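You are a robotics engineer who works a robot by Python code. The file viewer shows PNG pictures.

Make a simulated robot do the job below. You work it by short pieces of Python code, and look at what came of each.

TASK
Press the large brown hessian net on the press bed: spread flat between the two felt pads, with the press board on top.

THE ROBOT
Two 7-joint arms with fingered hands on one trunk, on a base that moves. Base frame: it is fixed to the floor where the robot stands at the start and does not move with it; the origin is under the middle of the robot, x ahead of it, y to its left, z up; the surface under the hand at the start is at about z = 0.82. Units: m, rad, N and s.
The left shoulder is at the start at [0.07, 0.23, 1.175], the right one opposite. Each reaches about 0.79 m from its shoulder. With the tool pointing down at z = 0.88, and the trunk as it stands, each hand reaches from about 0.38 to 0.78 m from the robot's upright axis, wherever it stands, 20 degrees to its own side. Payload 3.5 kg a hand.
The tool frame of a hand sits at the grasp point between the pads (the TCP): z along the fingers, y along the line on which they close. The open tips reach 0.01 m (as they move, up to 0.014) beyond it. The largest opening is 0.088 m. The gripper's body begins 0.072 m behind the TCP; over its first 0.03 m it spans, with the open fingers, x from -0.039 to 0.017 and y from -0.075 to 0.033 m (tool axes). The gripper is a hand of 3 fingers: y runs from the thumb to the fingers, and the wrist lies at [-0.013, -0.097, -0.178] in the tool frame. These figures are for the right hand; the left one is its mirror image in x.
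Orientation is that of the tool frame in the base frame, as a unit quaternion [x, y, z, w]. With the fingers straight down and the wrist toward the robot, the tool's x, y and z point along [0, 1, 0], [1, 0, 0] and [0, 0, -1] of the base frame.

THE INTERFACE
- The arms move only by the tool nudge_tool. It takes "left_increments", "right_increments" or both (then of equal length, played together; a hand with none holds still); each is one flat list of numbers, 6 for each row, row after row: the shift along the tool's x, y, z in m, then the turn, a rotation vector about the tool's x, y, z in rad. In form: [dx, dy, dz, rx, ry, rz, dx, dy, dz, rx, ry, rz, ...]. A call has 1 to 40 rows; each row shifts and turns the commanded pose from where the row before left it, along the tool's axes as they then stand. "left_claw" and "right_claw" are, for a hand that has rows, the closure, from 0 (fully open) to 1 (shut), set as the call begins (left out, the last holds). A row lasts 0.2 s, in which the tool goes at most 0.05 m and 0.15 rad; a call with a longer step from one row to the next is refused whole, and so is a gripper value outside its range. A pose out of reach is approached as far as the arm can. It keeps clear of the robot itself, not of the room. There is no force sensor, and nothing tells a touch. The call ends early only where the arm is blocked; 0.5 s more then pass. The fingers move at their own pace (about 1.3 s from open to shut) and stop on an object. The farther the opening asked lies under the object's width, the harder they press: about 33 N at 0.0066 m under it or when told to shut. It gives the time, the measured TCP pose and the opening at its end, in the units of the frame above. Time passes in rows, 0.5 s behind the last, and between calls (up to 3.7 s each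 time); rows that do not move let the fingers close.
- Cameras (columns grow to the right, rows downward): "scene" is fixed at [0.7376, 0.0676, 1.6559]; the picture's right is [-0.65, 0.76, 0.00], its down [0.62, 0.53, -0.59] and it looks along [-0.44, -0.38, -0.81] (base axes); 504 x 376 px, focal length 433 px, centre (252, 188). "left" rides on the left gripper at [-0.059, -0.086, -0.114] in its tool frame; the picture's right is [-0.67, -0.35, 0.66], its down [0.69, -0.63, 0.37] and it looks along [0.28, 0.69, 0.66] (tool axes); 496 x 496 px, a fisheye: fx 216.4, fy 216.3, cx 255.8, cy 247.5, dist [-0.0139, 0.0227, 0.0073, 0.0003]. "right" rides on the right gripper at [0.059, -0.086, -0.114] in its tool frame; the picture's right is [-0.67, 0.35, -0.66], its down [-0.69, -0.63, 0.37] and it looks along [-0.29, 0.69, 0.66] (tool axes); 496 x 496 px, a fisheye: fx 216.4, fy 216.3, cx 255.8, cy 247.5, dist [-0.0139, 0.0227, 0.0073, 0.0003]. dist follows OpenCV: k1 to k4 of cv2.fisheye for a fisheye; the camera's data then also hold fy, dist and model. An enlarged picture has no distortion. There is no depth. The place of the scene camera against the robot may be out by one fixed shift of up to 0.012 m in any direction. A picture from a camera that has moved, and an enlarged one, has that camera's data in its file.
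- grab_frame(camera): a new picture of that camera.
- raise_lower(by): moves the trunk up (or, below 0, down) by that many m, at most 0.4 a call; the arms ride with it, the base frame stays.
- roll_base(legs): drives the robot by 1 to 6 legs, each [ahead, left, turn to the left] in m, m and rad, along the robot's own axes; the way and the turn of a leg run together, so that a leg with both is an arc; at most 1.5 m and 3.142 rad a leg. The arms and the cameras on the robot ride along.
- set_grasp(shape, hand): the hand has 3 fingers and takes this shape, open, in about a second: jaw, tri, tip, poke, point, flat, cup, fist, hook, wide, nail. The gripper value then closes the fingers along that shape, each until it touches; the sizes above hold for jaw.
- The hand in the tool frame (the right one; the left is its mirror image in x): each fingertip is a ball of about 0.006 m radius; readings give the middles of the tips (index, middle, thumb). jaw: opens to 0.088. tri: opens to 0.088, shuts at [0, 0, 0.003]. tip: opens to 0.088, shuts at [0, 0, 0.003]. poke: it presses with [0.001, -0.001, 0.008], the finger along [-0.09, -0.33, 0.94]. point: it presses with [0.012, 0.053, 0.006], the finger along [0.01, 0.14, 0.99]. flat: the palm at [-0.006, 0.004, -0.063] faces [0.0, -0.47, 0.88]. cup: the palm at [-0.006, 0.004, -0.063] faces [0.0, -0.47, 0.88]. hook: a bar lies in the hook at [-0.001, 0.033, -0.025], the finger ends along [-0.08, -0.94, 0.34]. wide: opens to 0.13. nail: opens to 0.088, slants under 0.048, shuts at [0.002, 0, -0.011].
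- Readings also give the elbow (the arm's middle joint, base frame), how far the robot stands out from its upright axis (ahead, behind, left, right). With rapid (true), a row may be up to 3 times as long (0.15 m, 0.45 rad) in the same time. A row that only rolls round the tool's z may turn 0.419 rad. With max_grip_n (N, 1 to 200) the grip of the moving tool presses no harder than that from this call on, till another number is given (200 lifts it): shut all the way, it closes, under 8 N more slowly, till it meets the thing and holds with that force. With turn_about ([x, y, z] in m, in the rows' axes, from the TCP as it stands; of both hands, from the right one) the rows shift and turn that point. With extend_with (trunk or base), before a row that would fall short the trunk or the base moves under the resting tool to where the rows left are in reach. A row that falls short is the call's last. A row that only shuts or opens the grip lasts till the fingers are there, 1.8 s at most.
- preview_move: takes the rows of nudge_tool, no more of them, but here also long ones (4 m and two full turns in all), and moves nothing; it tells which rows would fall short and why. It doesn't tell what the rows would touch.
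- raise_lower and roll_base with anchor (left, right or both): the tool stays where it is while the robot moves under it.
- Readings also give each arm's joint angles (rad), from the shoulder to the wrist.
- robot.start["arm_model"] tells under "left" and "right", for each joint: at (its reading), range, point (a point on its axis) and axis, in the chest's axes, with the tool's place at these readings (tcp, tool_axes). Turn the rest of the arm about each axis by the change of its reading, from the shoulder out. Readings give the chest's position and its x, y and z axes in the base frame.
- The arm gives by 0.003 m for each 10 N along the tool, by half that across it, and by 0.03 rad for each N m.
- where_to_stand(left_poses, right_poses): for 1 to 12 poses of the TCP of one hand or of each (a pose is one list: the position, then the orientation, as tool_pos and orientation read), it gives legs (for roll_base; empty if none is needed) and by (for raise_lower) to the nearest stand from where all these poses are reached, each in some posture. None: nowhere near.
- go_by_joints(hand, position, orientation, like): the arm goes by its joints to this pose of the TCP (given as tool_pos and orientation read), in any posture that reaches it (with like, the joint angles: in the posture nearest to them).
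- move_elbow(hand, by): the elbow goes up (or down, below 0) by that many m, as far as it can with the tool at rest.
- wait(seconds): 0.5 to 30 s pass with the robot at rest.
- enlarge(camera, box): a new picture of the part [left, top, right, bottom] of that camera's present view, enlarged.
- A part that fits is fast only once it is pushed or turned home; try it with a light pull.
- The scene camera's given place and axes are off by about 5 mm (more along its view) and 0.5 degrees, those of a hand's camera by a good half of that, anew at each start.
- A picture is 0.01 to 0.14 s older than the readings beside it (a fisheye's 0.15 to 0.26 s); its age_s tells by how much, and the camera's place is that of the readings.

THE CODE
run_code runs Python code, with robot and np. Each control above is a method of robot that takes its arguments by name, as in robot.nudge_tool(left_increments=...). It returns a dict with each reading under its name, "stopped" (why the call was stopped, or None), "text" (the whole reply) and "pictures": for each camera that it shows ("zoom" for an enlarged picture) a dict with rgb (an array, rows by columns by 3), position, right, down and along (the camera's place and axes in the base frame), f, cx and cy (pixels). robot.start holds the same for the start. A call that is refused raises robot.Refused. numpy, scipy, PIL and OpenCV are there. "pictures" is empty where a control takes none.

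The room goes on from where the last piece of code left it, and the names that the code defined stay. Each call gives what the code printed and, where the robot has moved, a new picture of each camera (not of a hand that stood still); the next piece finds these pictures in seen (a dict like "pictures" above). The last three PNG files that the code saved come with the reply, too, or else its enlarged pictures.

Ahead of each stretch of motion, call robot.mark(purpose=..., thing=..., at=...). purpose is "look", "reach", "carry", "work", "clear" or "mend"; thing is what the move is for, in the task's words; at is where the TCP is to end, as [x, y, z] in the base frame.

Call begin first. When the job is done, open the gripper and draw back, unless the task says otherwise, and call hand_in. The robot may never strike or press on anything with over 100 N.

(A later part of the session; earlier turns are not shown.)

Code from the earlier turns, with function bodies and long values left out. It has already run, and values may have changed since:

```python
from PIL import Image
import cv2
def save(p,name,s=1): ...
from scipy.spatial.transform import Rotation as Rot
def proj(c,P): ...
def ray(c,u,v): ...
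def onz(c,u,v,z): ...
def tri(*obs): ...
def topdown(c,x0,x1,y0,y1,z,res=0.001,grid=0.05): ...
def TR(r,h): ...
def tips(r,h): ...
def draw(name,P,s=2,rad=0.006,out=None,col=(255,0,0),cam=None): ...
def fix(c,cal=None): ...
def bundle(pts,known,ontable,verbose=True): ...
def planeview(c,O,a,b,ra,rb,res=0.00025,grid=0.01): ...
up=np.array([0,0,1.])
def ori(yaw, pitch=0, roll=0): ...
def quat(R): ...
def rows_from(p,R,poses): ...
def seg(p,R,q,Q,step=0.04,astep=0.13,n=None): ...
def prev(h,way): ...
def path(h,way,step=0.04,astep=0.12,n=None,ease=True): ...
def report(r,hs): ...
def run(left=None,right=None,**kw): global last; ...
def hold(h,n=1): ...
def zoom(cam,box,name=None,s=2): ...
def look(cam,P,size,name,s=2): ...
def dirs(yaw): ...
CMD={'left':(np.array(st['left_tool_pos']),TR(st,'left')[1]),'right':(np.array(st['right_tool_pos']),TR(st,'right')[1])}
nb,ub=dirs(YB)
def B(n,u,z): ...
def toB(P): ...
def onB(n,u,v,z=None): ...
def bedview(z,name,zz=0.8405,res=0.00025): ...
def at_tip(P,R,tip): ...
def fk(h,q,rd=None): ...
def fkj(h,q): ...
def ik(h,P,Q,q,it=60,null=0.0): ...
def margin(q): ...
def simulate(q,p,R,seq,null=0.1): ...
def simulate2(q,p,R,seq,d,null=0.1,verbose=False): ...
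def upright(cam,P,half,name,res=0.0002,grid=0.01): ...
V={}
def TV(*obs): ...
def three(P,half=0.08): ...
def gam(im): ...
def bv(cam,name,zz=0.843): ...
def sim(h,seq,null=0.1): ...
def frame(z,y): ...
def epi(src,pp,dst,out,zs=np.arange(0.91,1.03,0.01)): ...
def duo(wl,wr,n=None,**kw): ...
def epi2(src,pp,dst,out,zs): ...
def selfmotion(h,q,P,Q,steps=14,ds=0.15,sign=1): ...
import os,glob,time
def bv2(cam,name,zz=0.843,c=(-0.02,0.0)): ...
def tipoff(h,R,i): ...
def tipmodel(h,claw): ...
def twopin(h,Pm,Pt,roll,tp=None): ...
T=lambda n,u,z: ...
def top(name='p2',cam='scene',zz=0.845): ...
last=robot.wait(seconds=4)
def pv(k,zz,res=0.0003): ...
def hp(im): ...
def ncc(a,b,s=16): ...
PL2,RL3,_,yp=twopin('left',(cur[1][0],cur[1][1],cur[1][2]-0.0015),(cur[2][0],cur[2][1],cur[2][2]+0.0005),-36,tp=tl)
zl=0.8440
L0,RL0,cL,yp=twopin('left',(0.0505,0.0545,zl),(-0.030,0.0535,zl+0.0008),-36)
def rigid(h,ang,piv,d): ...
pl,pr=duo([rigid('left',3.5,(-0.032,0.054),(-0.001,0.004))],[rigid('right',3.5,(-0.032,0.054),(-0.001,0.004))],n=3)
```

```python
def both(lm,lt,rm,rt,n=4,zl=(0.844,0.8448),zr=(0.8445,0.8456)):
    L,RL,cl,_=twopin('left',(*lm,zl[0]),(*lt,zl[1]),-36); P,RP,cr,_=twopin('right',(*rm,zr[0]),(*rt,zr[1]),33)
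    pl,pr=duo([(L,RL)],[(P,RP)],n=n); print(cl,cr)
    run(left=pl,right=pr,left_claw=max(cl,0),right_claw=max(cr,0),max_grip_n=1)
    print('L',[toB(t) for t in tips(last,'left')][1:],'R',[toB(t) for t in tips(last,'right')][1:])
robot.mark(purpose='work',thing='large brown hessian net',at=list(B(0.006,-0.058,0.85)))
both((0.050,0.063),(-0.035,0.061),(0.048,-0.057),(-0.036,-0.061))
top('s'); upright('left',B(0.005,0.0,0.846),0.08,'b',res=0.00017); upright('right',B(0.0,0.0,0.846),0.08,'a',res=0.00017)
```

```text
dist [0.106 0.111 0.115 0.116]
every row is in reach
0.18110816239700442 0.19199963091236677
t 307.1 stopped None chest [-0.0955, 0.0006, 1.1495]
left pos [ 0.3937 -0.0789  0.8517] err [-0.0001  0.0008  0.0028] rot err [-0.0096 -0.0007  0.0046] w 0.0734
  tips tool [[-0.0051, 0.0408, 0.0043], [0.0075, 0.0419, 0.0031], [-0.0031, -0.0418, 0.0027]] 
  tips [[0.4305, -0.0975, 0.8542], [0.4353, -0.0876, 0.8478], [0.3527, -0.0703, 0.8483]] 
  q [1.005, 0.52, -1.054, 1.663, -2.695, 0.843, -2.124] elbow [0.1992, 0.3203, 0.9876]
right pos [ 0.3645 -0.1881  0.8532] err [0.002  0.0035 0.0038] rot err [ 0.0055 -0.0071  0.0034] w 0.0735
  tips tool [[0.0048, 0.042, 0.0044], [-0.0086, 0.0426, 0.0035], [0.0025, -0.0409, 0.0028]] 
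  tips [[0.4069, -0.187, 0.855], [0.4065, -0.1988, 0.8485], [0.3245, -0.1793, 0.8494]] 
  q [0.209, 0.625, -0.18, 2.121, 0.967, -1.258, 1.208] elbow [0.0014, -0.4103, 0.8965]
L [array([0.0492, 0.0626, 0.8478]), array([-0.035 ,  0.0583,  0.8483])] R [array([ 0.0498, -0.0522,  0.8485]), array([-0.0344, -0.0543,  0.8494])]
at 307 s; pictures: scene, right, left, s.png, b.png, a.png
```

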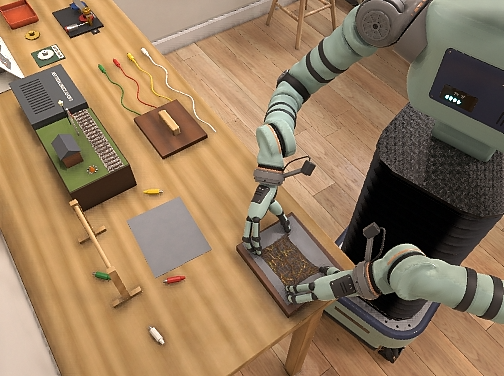

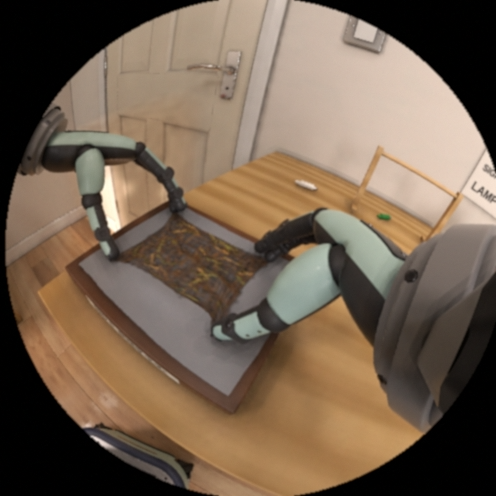

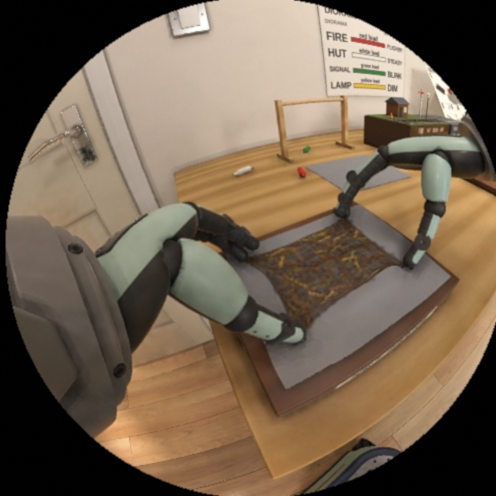

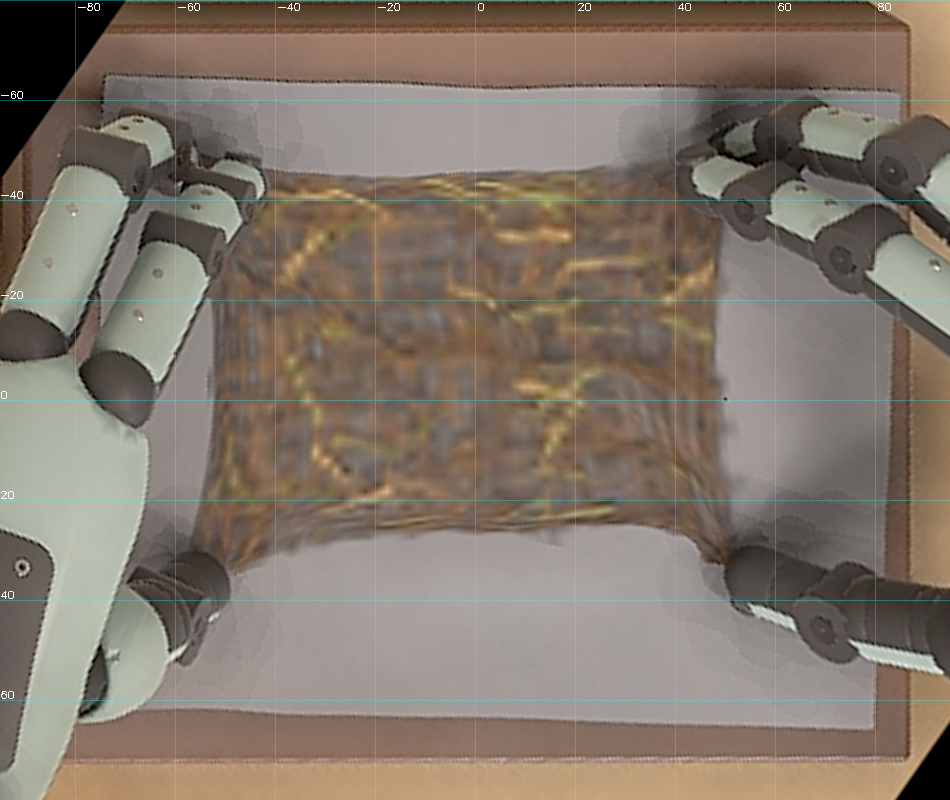

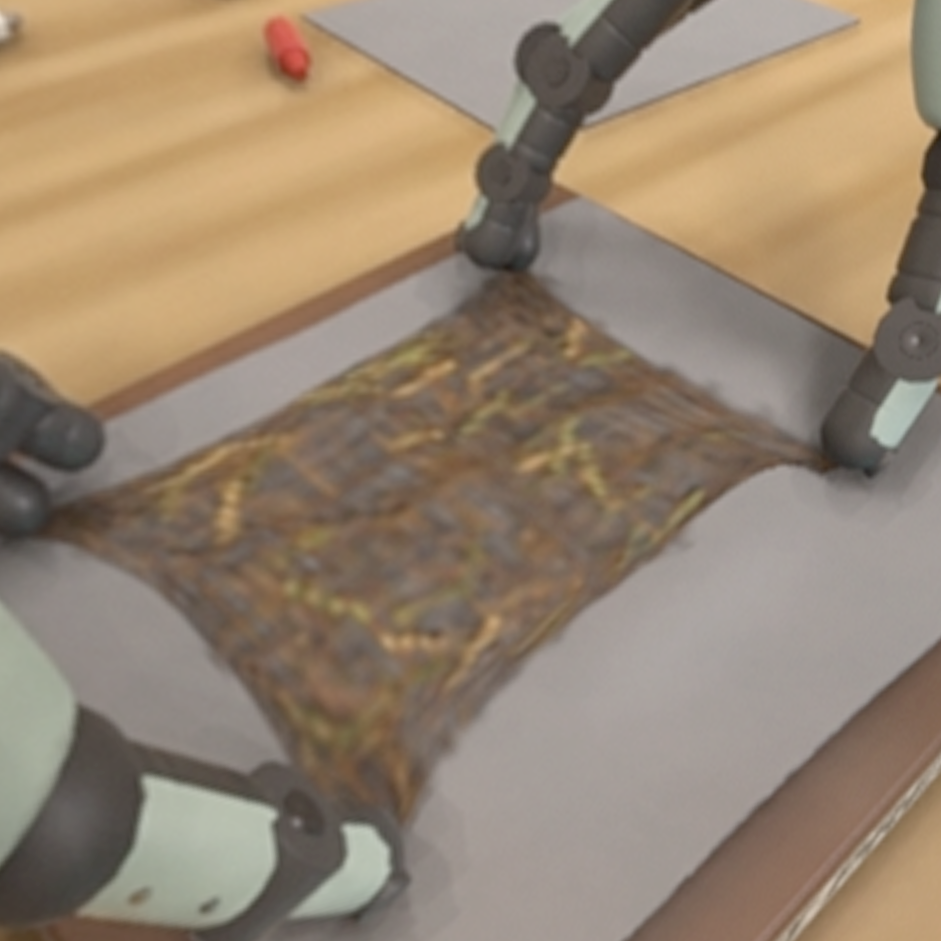

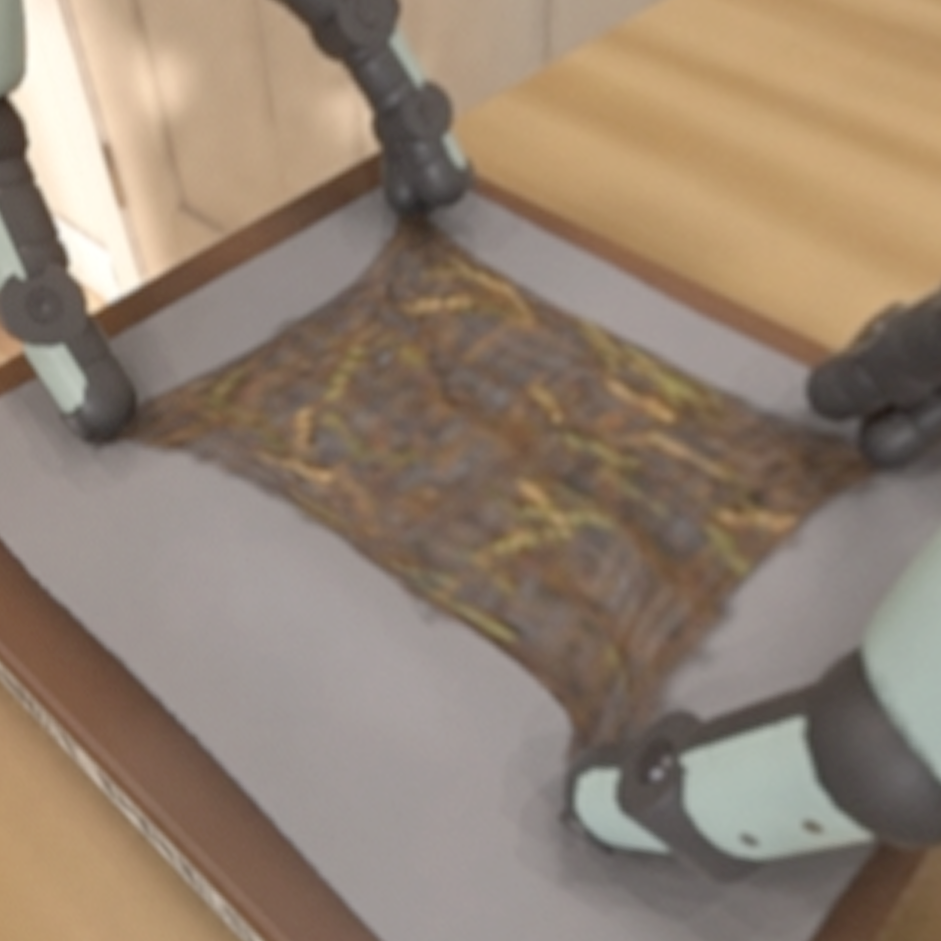

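View /workdir/runs/start0/bd.png

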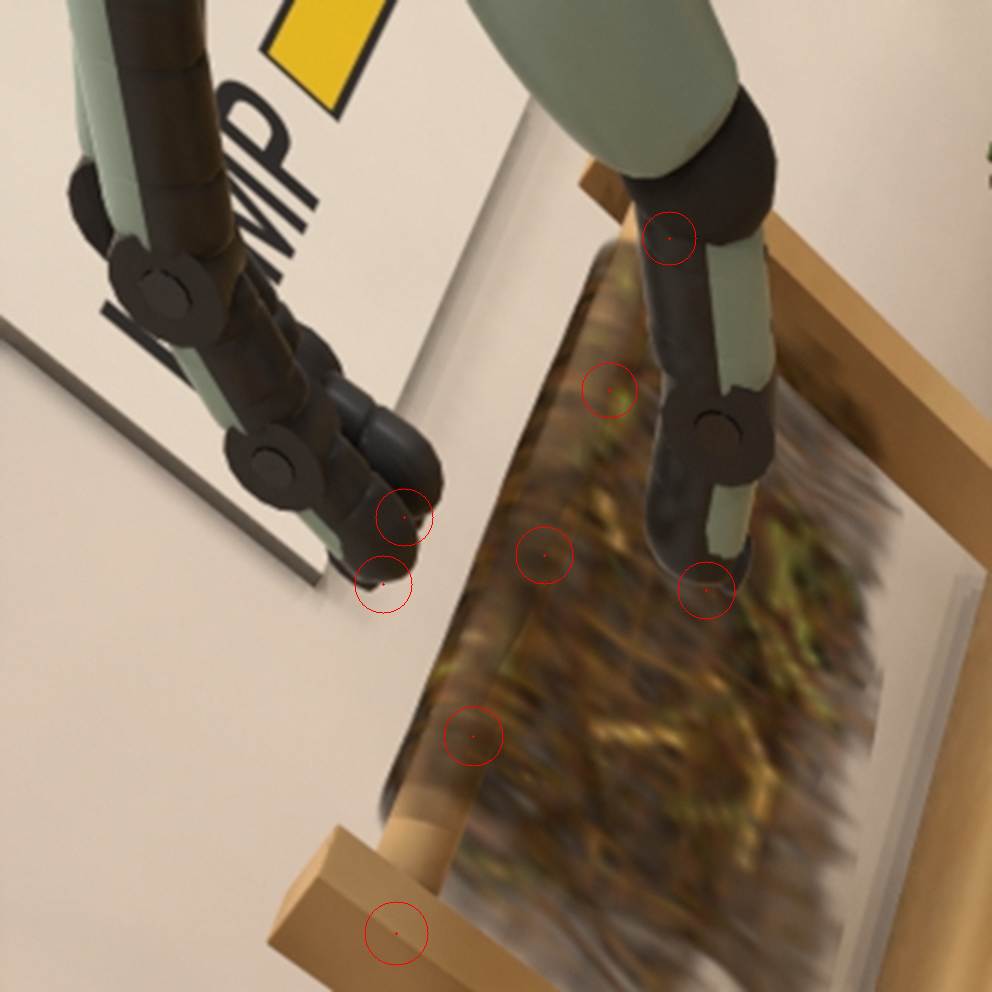

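View /workdir/runs/start0/cd.png

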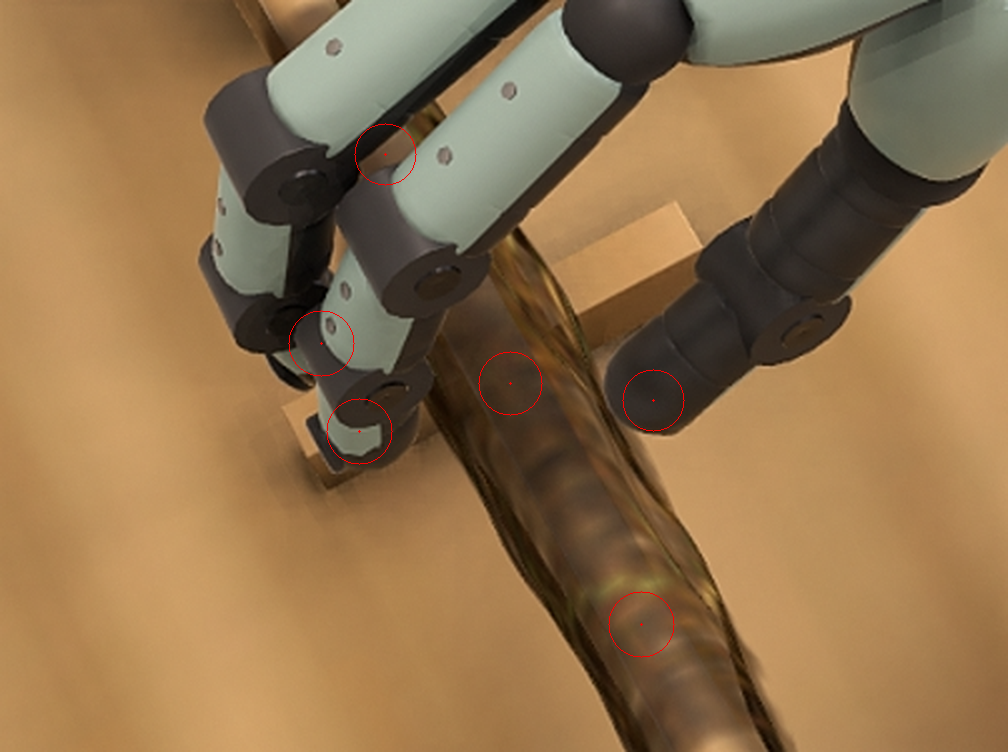

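View /workdir/runs/start0/eb.png

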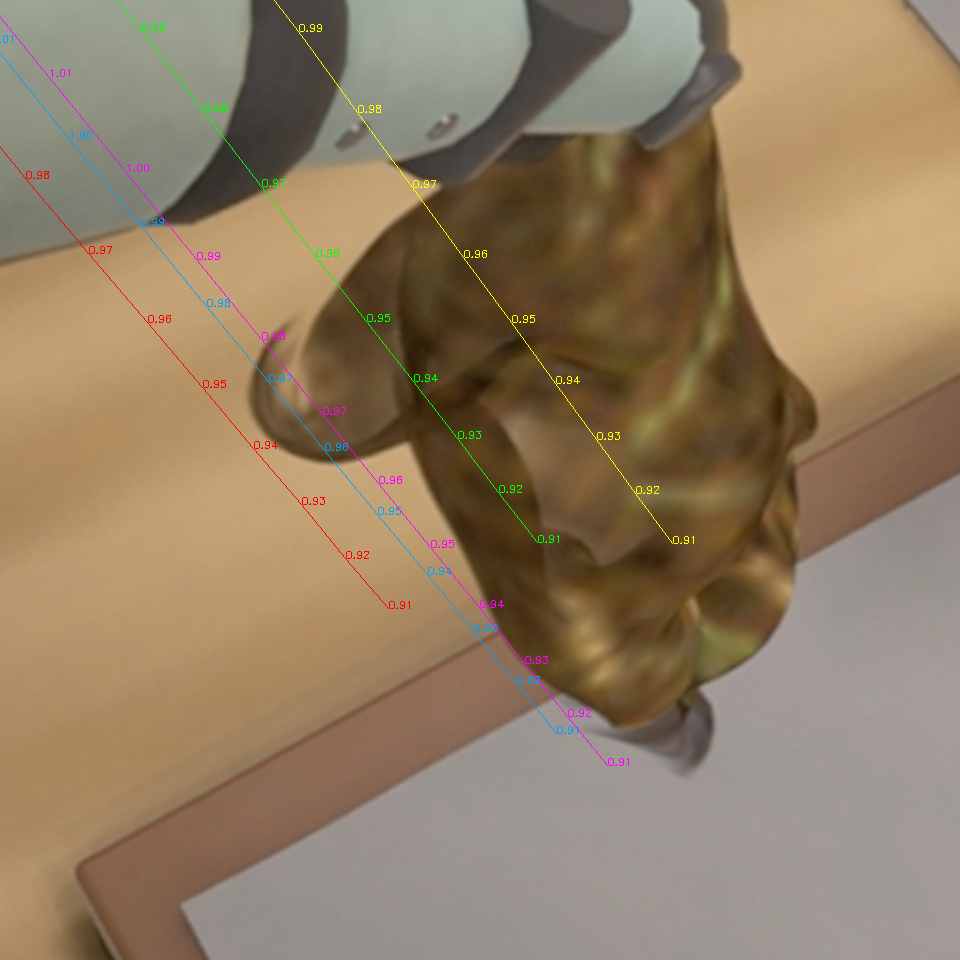

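```python
import subprocess
print(subprocess.run('ls -lt /workdir/runs/start0 | wc -l; ls -lt /workdir/runs/start0 | tail -n 60',shell=True,capture_output=True,text=True).stdout)
```

```text
47
total 25696
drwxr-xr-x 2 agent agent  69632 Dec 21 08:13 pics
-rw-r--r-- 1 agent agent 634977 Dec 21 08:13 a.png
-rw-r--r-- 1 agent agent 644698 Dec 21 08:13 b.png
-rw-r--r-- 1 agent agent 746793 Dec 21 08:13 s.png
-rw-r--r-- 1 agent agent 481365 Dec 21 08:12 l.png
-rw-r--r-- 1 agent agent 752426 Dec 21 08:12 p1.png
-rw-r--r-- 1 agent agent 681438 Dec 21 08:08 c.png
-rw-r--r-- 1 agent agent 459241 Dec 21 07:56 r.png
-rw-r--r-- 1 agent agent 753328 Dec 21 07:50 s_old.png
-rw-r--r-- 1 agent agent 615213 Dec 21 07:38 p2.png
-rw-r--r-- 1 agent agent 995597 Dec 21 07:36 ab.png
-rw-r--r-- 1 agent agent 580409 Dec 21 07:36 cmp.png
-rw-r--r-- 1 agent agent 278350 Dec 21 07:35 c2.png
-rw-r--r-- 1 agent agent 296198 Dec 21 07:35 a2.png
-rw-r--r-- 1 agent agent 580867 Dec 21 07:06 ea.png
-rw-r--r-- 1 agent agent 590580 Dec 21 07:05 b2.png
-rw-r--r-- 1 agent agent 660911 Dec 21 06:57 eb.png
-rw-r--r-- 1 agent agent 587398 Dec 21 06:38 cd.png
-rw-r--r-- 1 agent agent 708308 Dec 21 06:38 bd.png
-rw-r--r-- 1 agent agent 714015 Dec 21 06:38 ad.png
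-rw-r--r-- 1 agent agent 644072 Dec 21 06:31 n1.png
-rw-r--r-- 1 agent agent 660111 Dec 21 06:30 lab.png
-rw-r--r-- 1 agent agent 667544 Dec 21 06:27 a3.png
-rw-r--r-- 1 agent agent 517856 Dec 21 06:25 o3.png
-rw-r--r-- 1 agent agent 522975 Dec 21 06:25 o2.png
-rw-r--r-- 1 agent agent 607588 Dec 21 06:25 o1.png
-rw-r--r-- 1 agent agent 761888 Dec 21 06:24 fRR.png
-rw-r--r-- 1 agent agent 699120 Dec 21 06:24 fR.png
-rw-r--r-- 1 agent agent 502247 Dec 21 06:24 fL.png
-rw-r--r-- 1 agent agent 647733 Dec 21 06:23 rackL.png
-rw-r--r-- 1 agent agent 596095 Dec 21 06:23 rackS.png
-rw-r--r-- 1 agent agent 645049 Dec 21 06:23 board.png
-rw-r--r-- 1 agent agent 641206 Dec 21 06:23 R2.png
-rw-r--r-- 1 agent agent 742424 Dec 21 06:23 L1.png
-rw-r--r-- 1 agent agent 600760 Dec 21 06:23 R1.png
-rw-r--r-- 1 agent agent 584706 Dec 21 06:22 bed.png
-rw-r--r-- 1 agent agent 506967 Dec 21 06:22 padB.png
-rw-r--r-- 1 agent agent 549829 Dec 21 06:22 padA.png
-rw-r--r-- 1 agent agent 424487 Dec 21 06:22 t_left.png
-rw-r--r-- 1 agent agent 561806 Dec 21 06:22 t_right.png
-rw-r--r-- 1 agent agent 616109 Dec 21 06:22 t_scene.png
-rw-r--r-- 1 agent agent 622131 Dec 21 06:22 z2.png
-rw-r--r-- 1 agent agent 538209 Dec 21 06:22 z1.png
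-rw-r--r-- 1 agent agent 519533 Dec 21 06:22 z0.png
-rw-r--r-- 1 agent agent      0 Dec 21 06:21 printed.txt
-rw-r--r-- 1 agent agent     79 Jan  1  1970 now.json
at 307 s; pictures: none, as the robot has not moved
```

```python
fs=sorted(glob.glob('pics/*.png'),key=os.path.getmtime); print(len(fs))
print([(os.path.basename(f),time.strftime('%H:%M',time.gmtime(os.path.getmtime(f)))) for f in fs if '06:37'<=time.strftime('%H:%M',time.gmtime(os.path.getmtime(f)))<='06:47' and 'zoom' in f])
```

```text
839
[]
at 307 s; pictures: none, as the robot has not moved
```

```python
print([(os.path.basename(f),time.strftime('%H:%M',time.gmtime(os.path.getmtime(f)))) for f in fs[::12]])
```

```text
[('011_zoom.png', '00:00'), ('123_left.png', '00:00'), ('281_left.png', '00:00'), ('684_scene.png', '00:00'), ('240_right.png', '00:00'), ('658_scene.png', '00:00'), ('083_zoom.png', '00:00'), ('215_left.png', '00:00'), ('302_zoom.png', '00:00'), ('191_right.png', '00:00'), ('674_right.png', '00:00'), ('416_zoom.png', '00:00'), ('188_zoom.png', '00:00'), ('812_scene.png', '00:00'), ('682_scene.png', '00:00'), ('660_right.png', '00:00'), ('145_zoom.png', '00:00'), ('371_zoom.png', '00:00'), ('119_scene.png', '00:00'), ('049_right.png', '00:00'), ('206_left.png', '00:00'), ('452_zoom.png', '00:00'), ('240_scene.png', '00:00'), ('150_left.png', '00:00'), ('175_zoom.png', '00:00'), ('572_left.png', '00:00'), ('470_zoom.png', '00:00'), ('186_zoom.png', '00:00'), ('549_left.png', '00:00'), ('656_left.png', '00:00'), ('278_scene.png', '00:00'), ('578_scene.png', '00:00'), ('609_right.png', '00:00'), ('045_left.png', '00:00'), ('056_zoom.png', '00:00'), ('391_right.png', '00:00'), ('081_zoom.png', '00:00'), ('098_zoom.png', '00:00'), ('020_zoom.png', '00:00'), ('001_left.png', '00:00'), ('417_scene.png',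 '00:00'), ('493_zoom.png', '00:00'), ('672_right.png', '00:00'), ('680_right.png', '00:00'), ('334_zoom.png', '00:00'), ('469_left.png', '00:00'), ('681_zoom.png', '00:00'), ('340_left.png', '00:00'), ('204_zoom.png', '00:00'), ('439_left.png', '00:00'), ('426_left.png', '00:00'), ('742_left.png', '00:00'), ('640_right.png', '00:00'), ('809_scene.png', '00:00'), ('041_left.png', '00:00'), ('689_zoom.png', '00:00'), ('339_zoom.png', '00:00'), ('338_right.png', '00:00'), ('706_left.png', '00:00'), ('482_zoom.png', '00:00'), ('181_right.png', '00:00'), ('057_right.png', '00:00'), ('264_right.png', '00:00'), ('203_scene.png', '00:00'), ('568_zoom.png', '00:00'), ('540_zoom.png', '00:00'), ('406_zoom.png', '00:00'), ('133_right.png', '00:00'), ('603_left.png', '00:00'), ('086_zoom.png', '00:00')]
at 307 s; pictures: none, as the robot has not moved
```

```python
fz=sorted(glob.glob('pics/*_zoom.png'))
def sheet(fl,name,k=6,s=300):
    ims=[]
    for f in fl:
        im=np.array(Image.open(f).convert('RGB')); im=cv2.resize(im,(s,int(s*im.shape[0]/im.shape[1]))); c=np.zeros((s,s,3),np.uint8); c[:im.shape[0]]=im[:s]
        cv2.putText(c,os.path.basename(f)[:3],(3,16),0,0.6,(255,255,0),2); ims.append(c)
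    while len(ims)%k: ims.append(np.zeros((s,s,3),np.uint8))
    save(np.vstack([np.hstack(ims[i:i+k]) for i in range(0,len(ims),k)]),name)
sel=[f for f in fz if 135<=int(os.path.basename(f)[:3])<=300]; print(len(sel))
sheet(sel[:30],'k1.png'); sheet(sel[30:60],'k2.png')
```

```text
59
at 307 s; pictures: k1.png, k2.png
```

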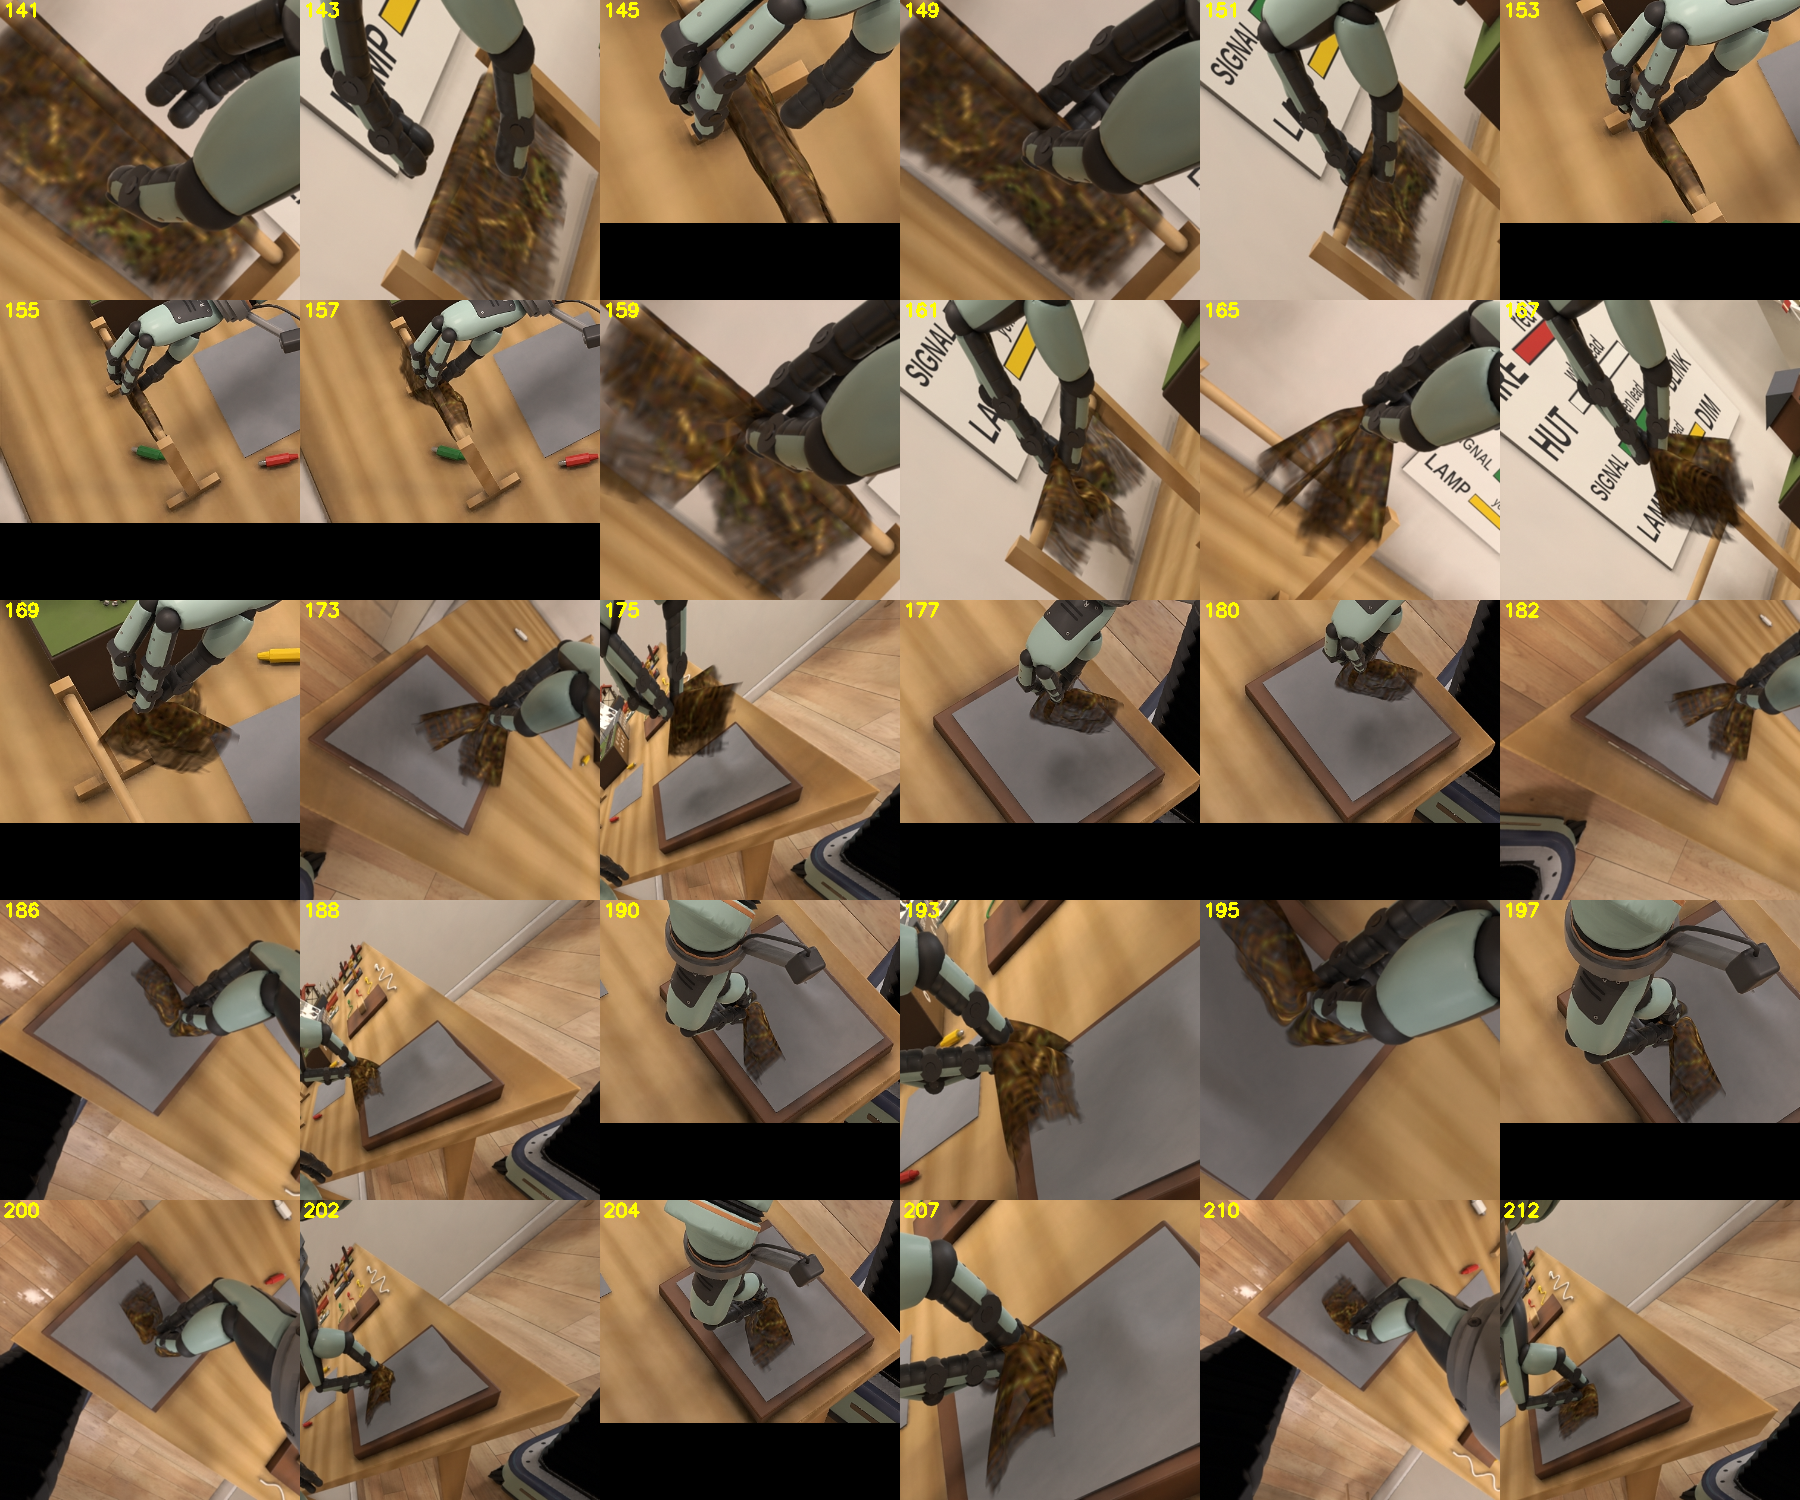

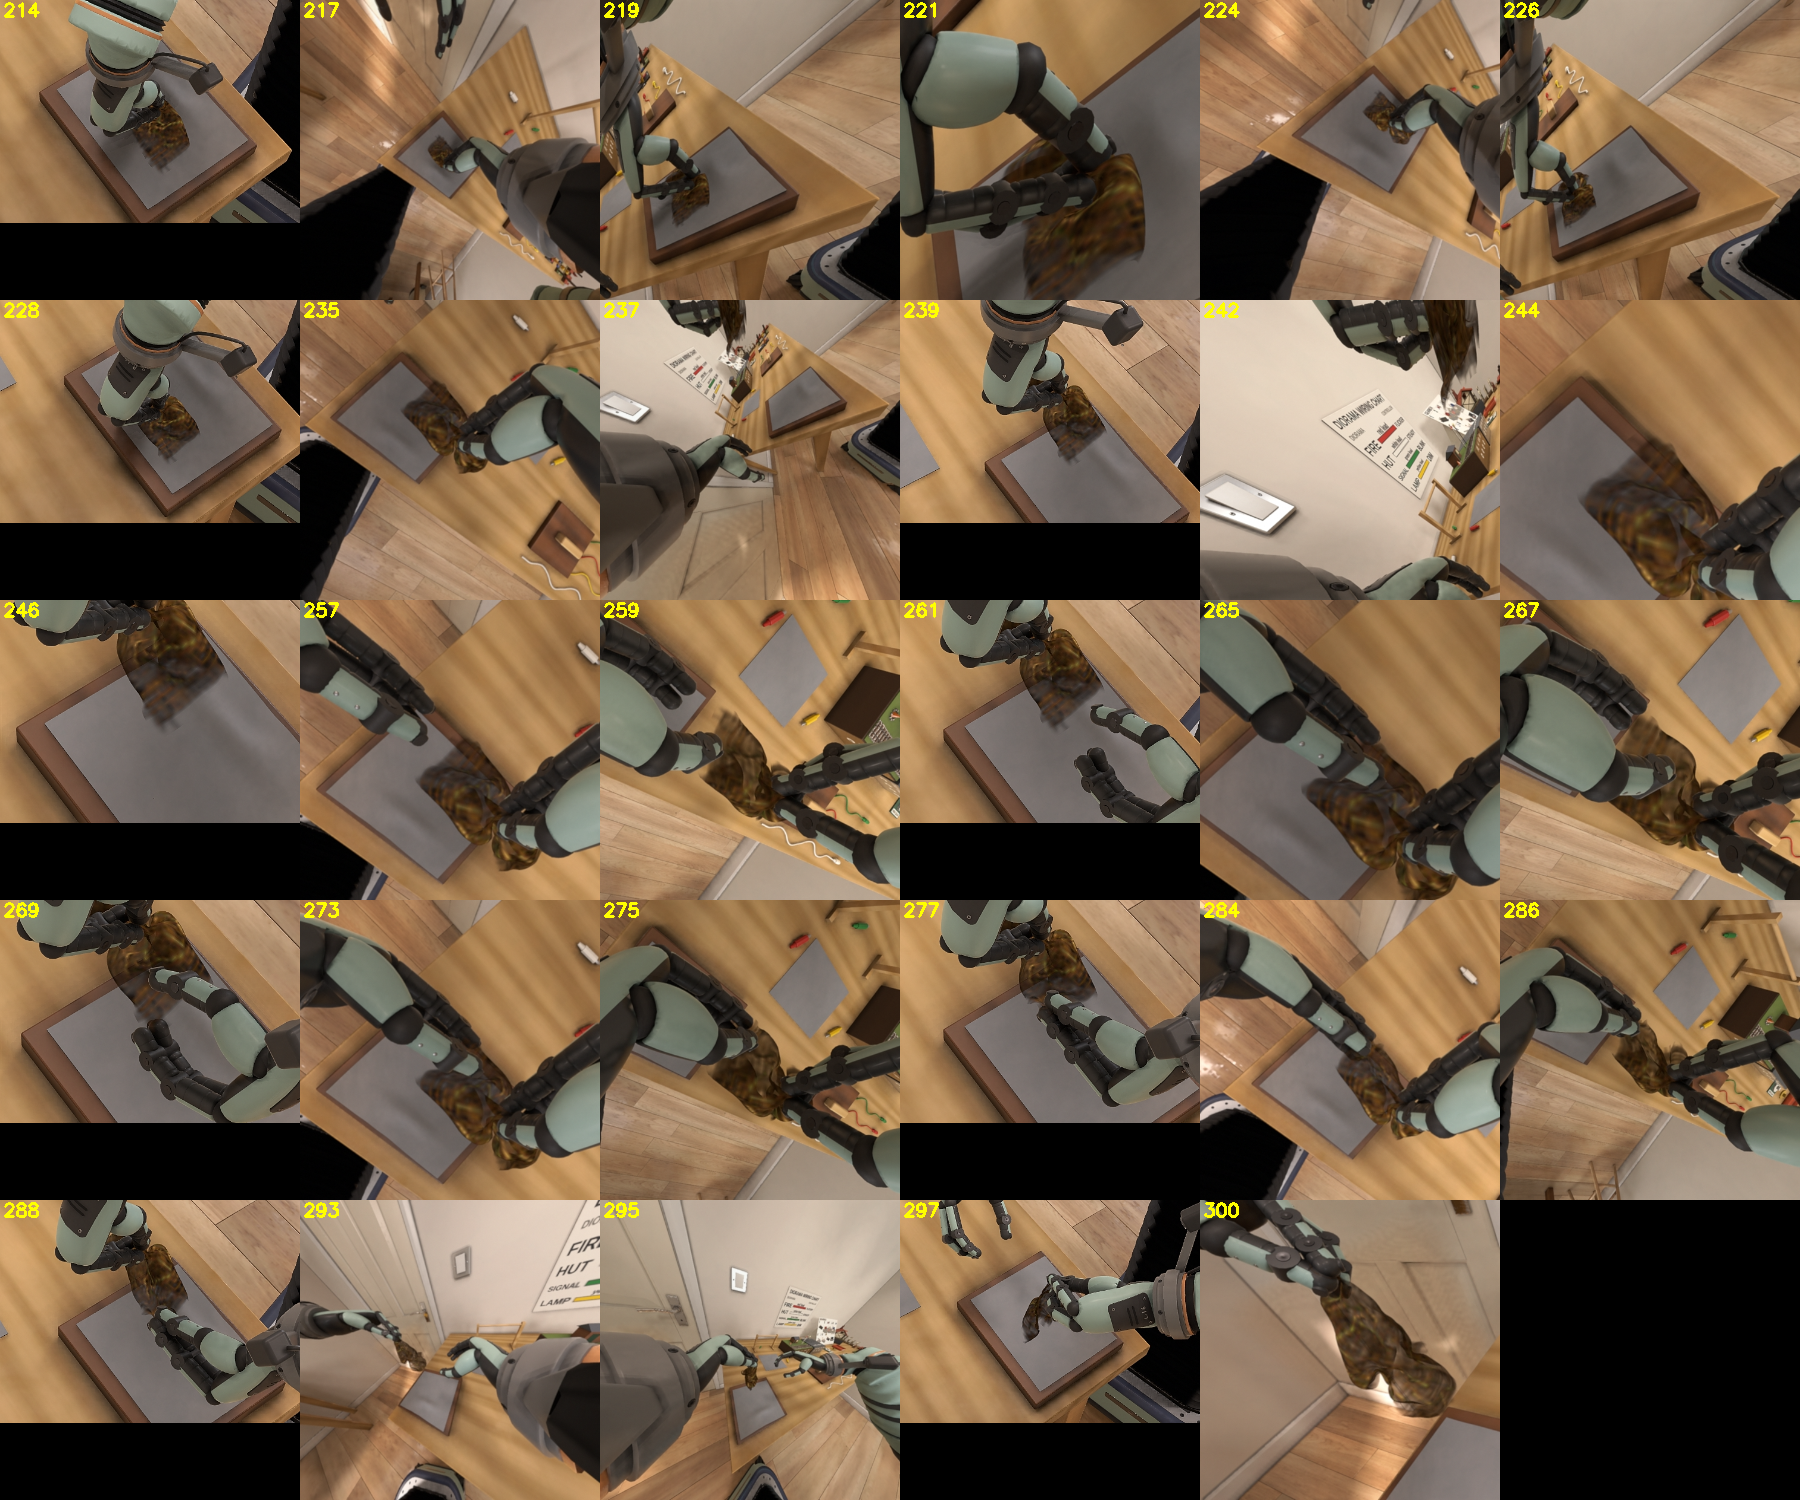

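```python
top('t1')
```

```text
at 307 s; pictures: t1.png
```

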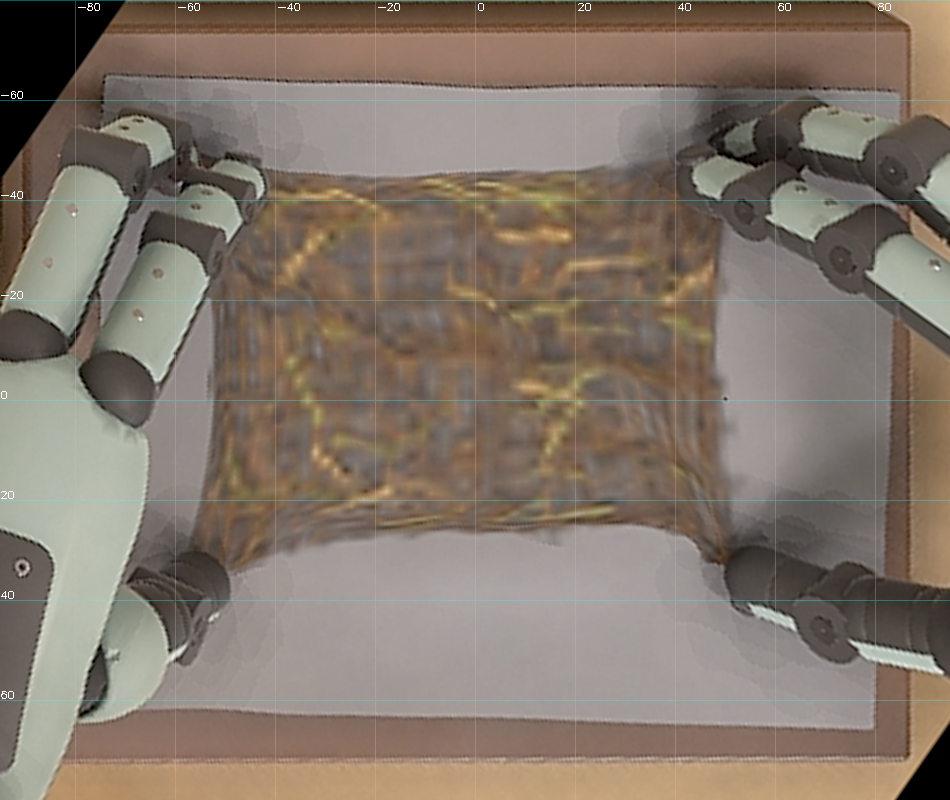

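```python
import os,glob,time
fs=sorted(glob.glob('*.png'),key=os.path.getmtime)
print([(f) for f in fs])
three(B(0.01,0,0.844),0.075)
```

```text
['z0.png', 'z1.png', 'z2.png', 't_scene.png', 't_right.png', 't_left.png', 'padA.png', 'padB.png', 'bed.png', 'R1.png', 'L1.png', 'R2.png', 'board.png', 'rackS.png', 'rackL.png', 'fL.png', 'fR.png', 'fRR.png', 'o1.png', 'o2.png', 'o3.png', 'a3.png', 'lab.png', 'n1.png', 'ad.png', 'bd.png', 'cd.png', 'eb.png', 'b2.png', 'ea.png', 'a2.png', 'c2.png', 'cmp.png', 'ab.png', 'p2.png', 's_old.png', 'r.png', 'c.png', 'p1.png', 'l.png', 's.png', 'b.png', 'a.png', 'k1.png', 'k2.png', 't1.png']
at 307 s; pictures: a.png, b.png, c.png
```

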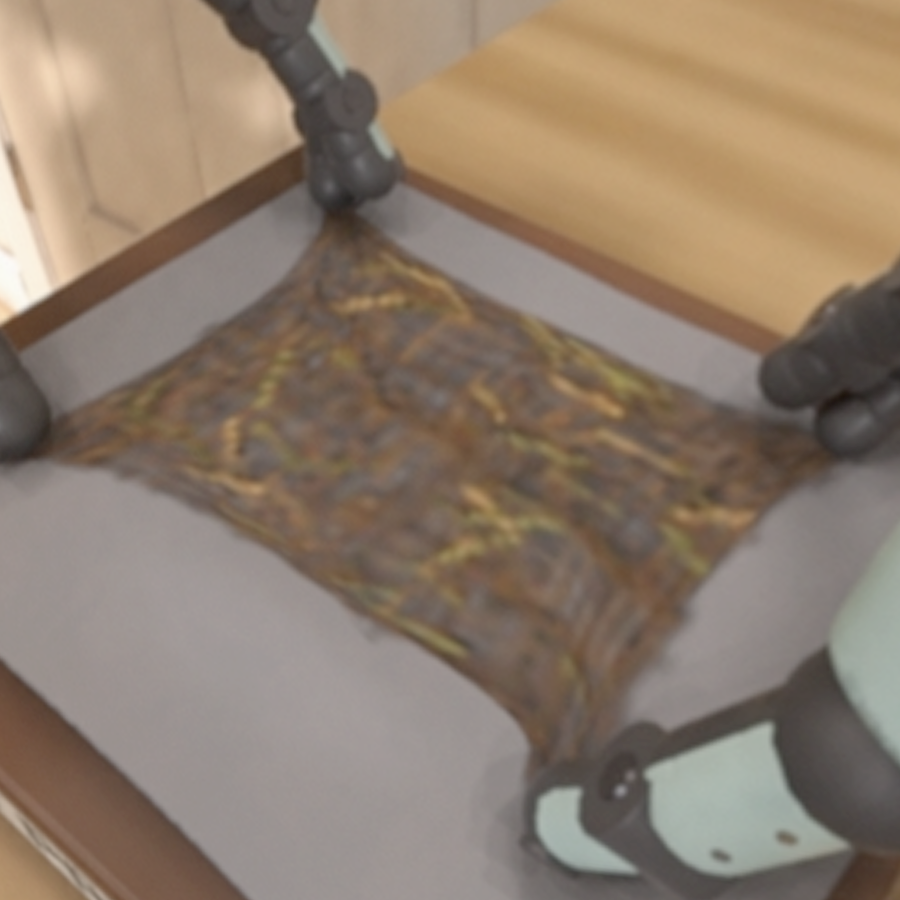

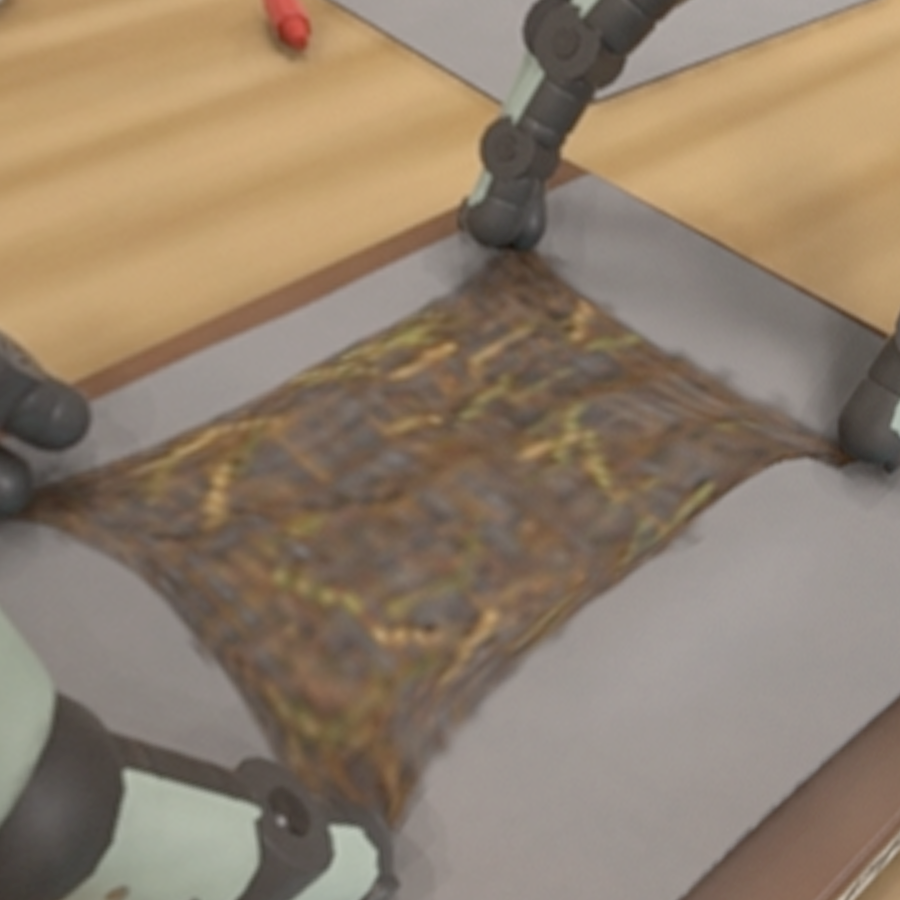

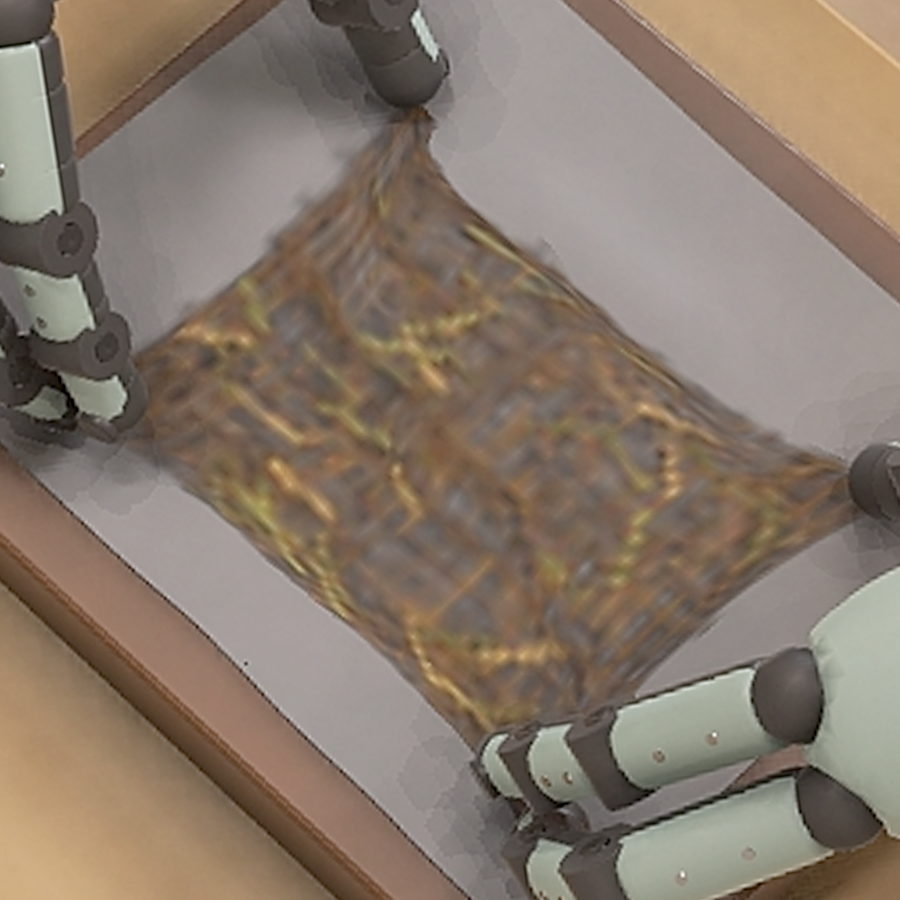

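```python
from PIL import Image
print(os.getcwd())
for f in ['rackS.png','rackL.png','fL.png','fR.png','fRR.png','o1.png','o2.png','o3.png','cmp.png']:
    print(f,Image.open(f).size)
for f,g in (('rackS.png','q1.png'),('rackL.png','q2.png'),('fRR.png','q3.png')):
    Image.open(f).save(g)
```

```text
/workdir/runs/start0
rackS.png (1008, 752)
rackL.png (992, 992)
fL.png (1008, 752)
fR.png (1008, 752)
fRR.png (992, 992)
o1.png (793, 793)
o2.png (793, 793)
o3.png (793, 793)
cmp.png (1250, 625)
at 307 s; pictures: q1.png, q2.png, q3.png
```

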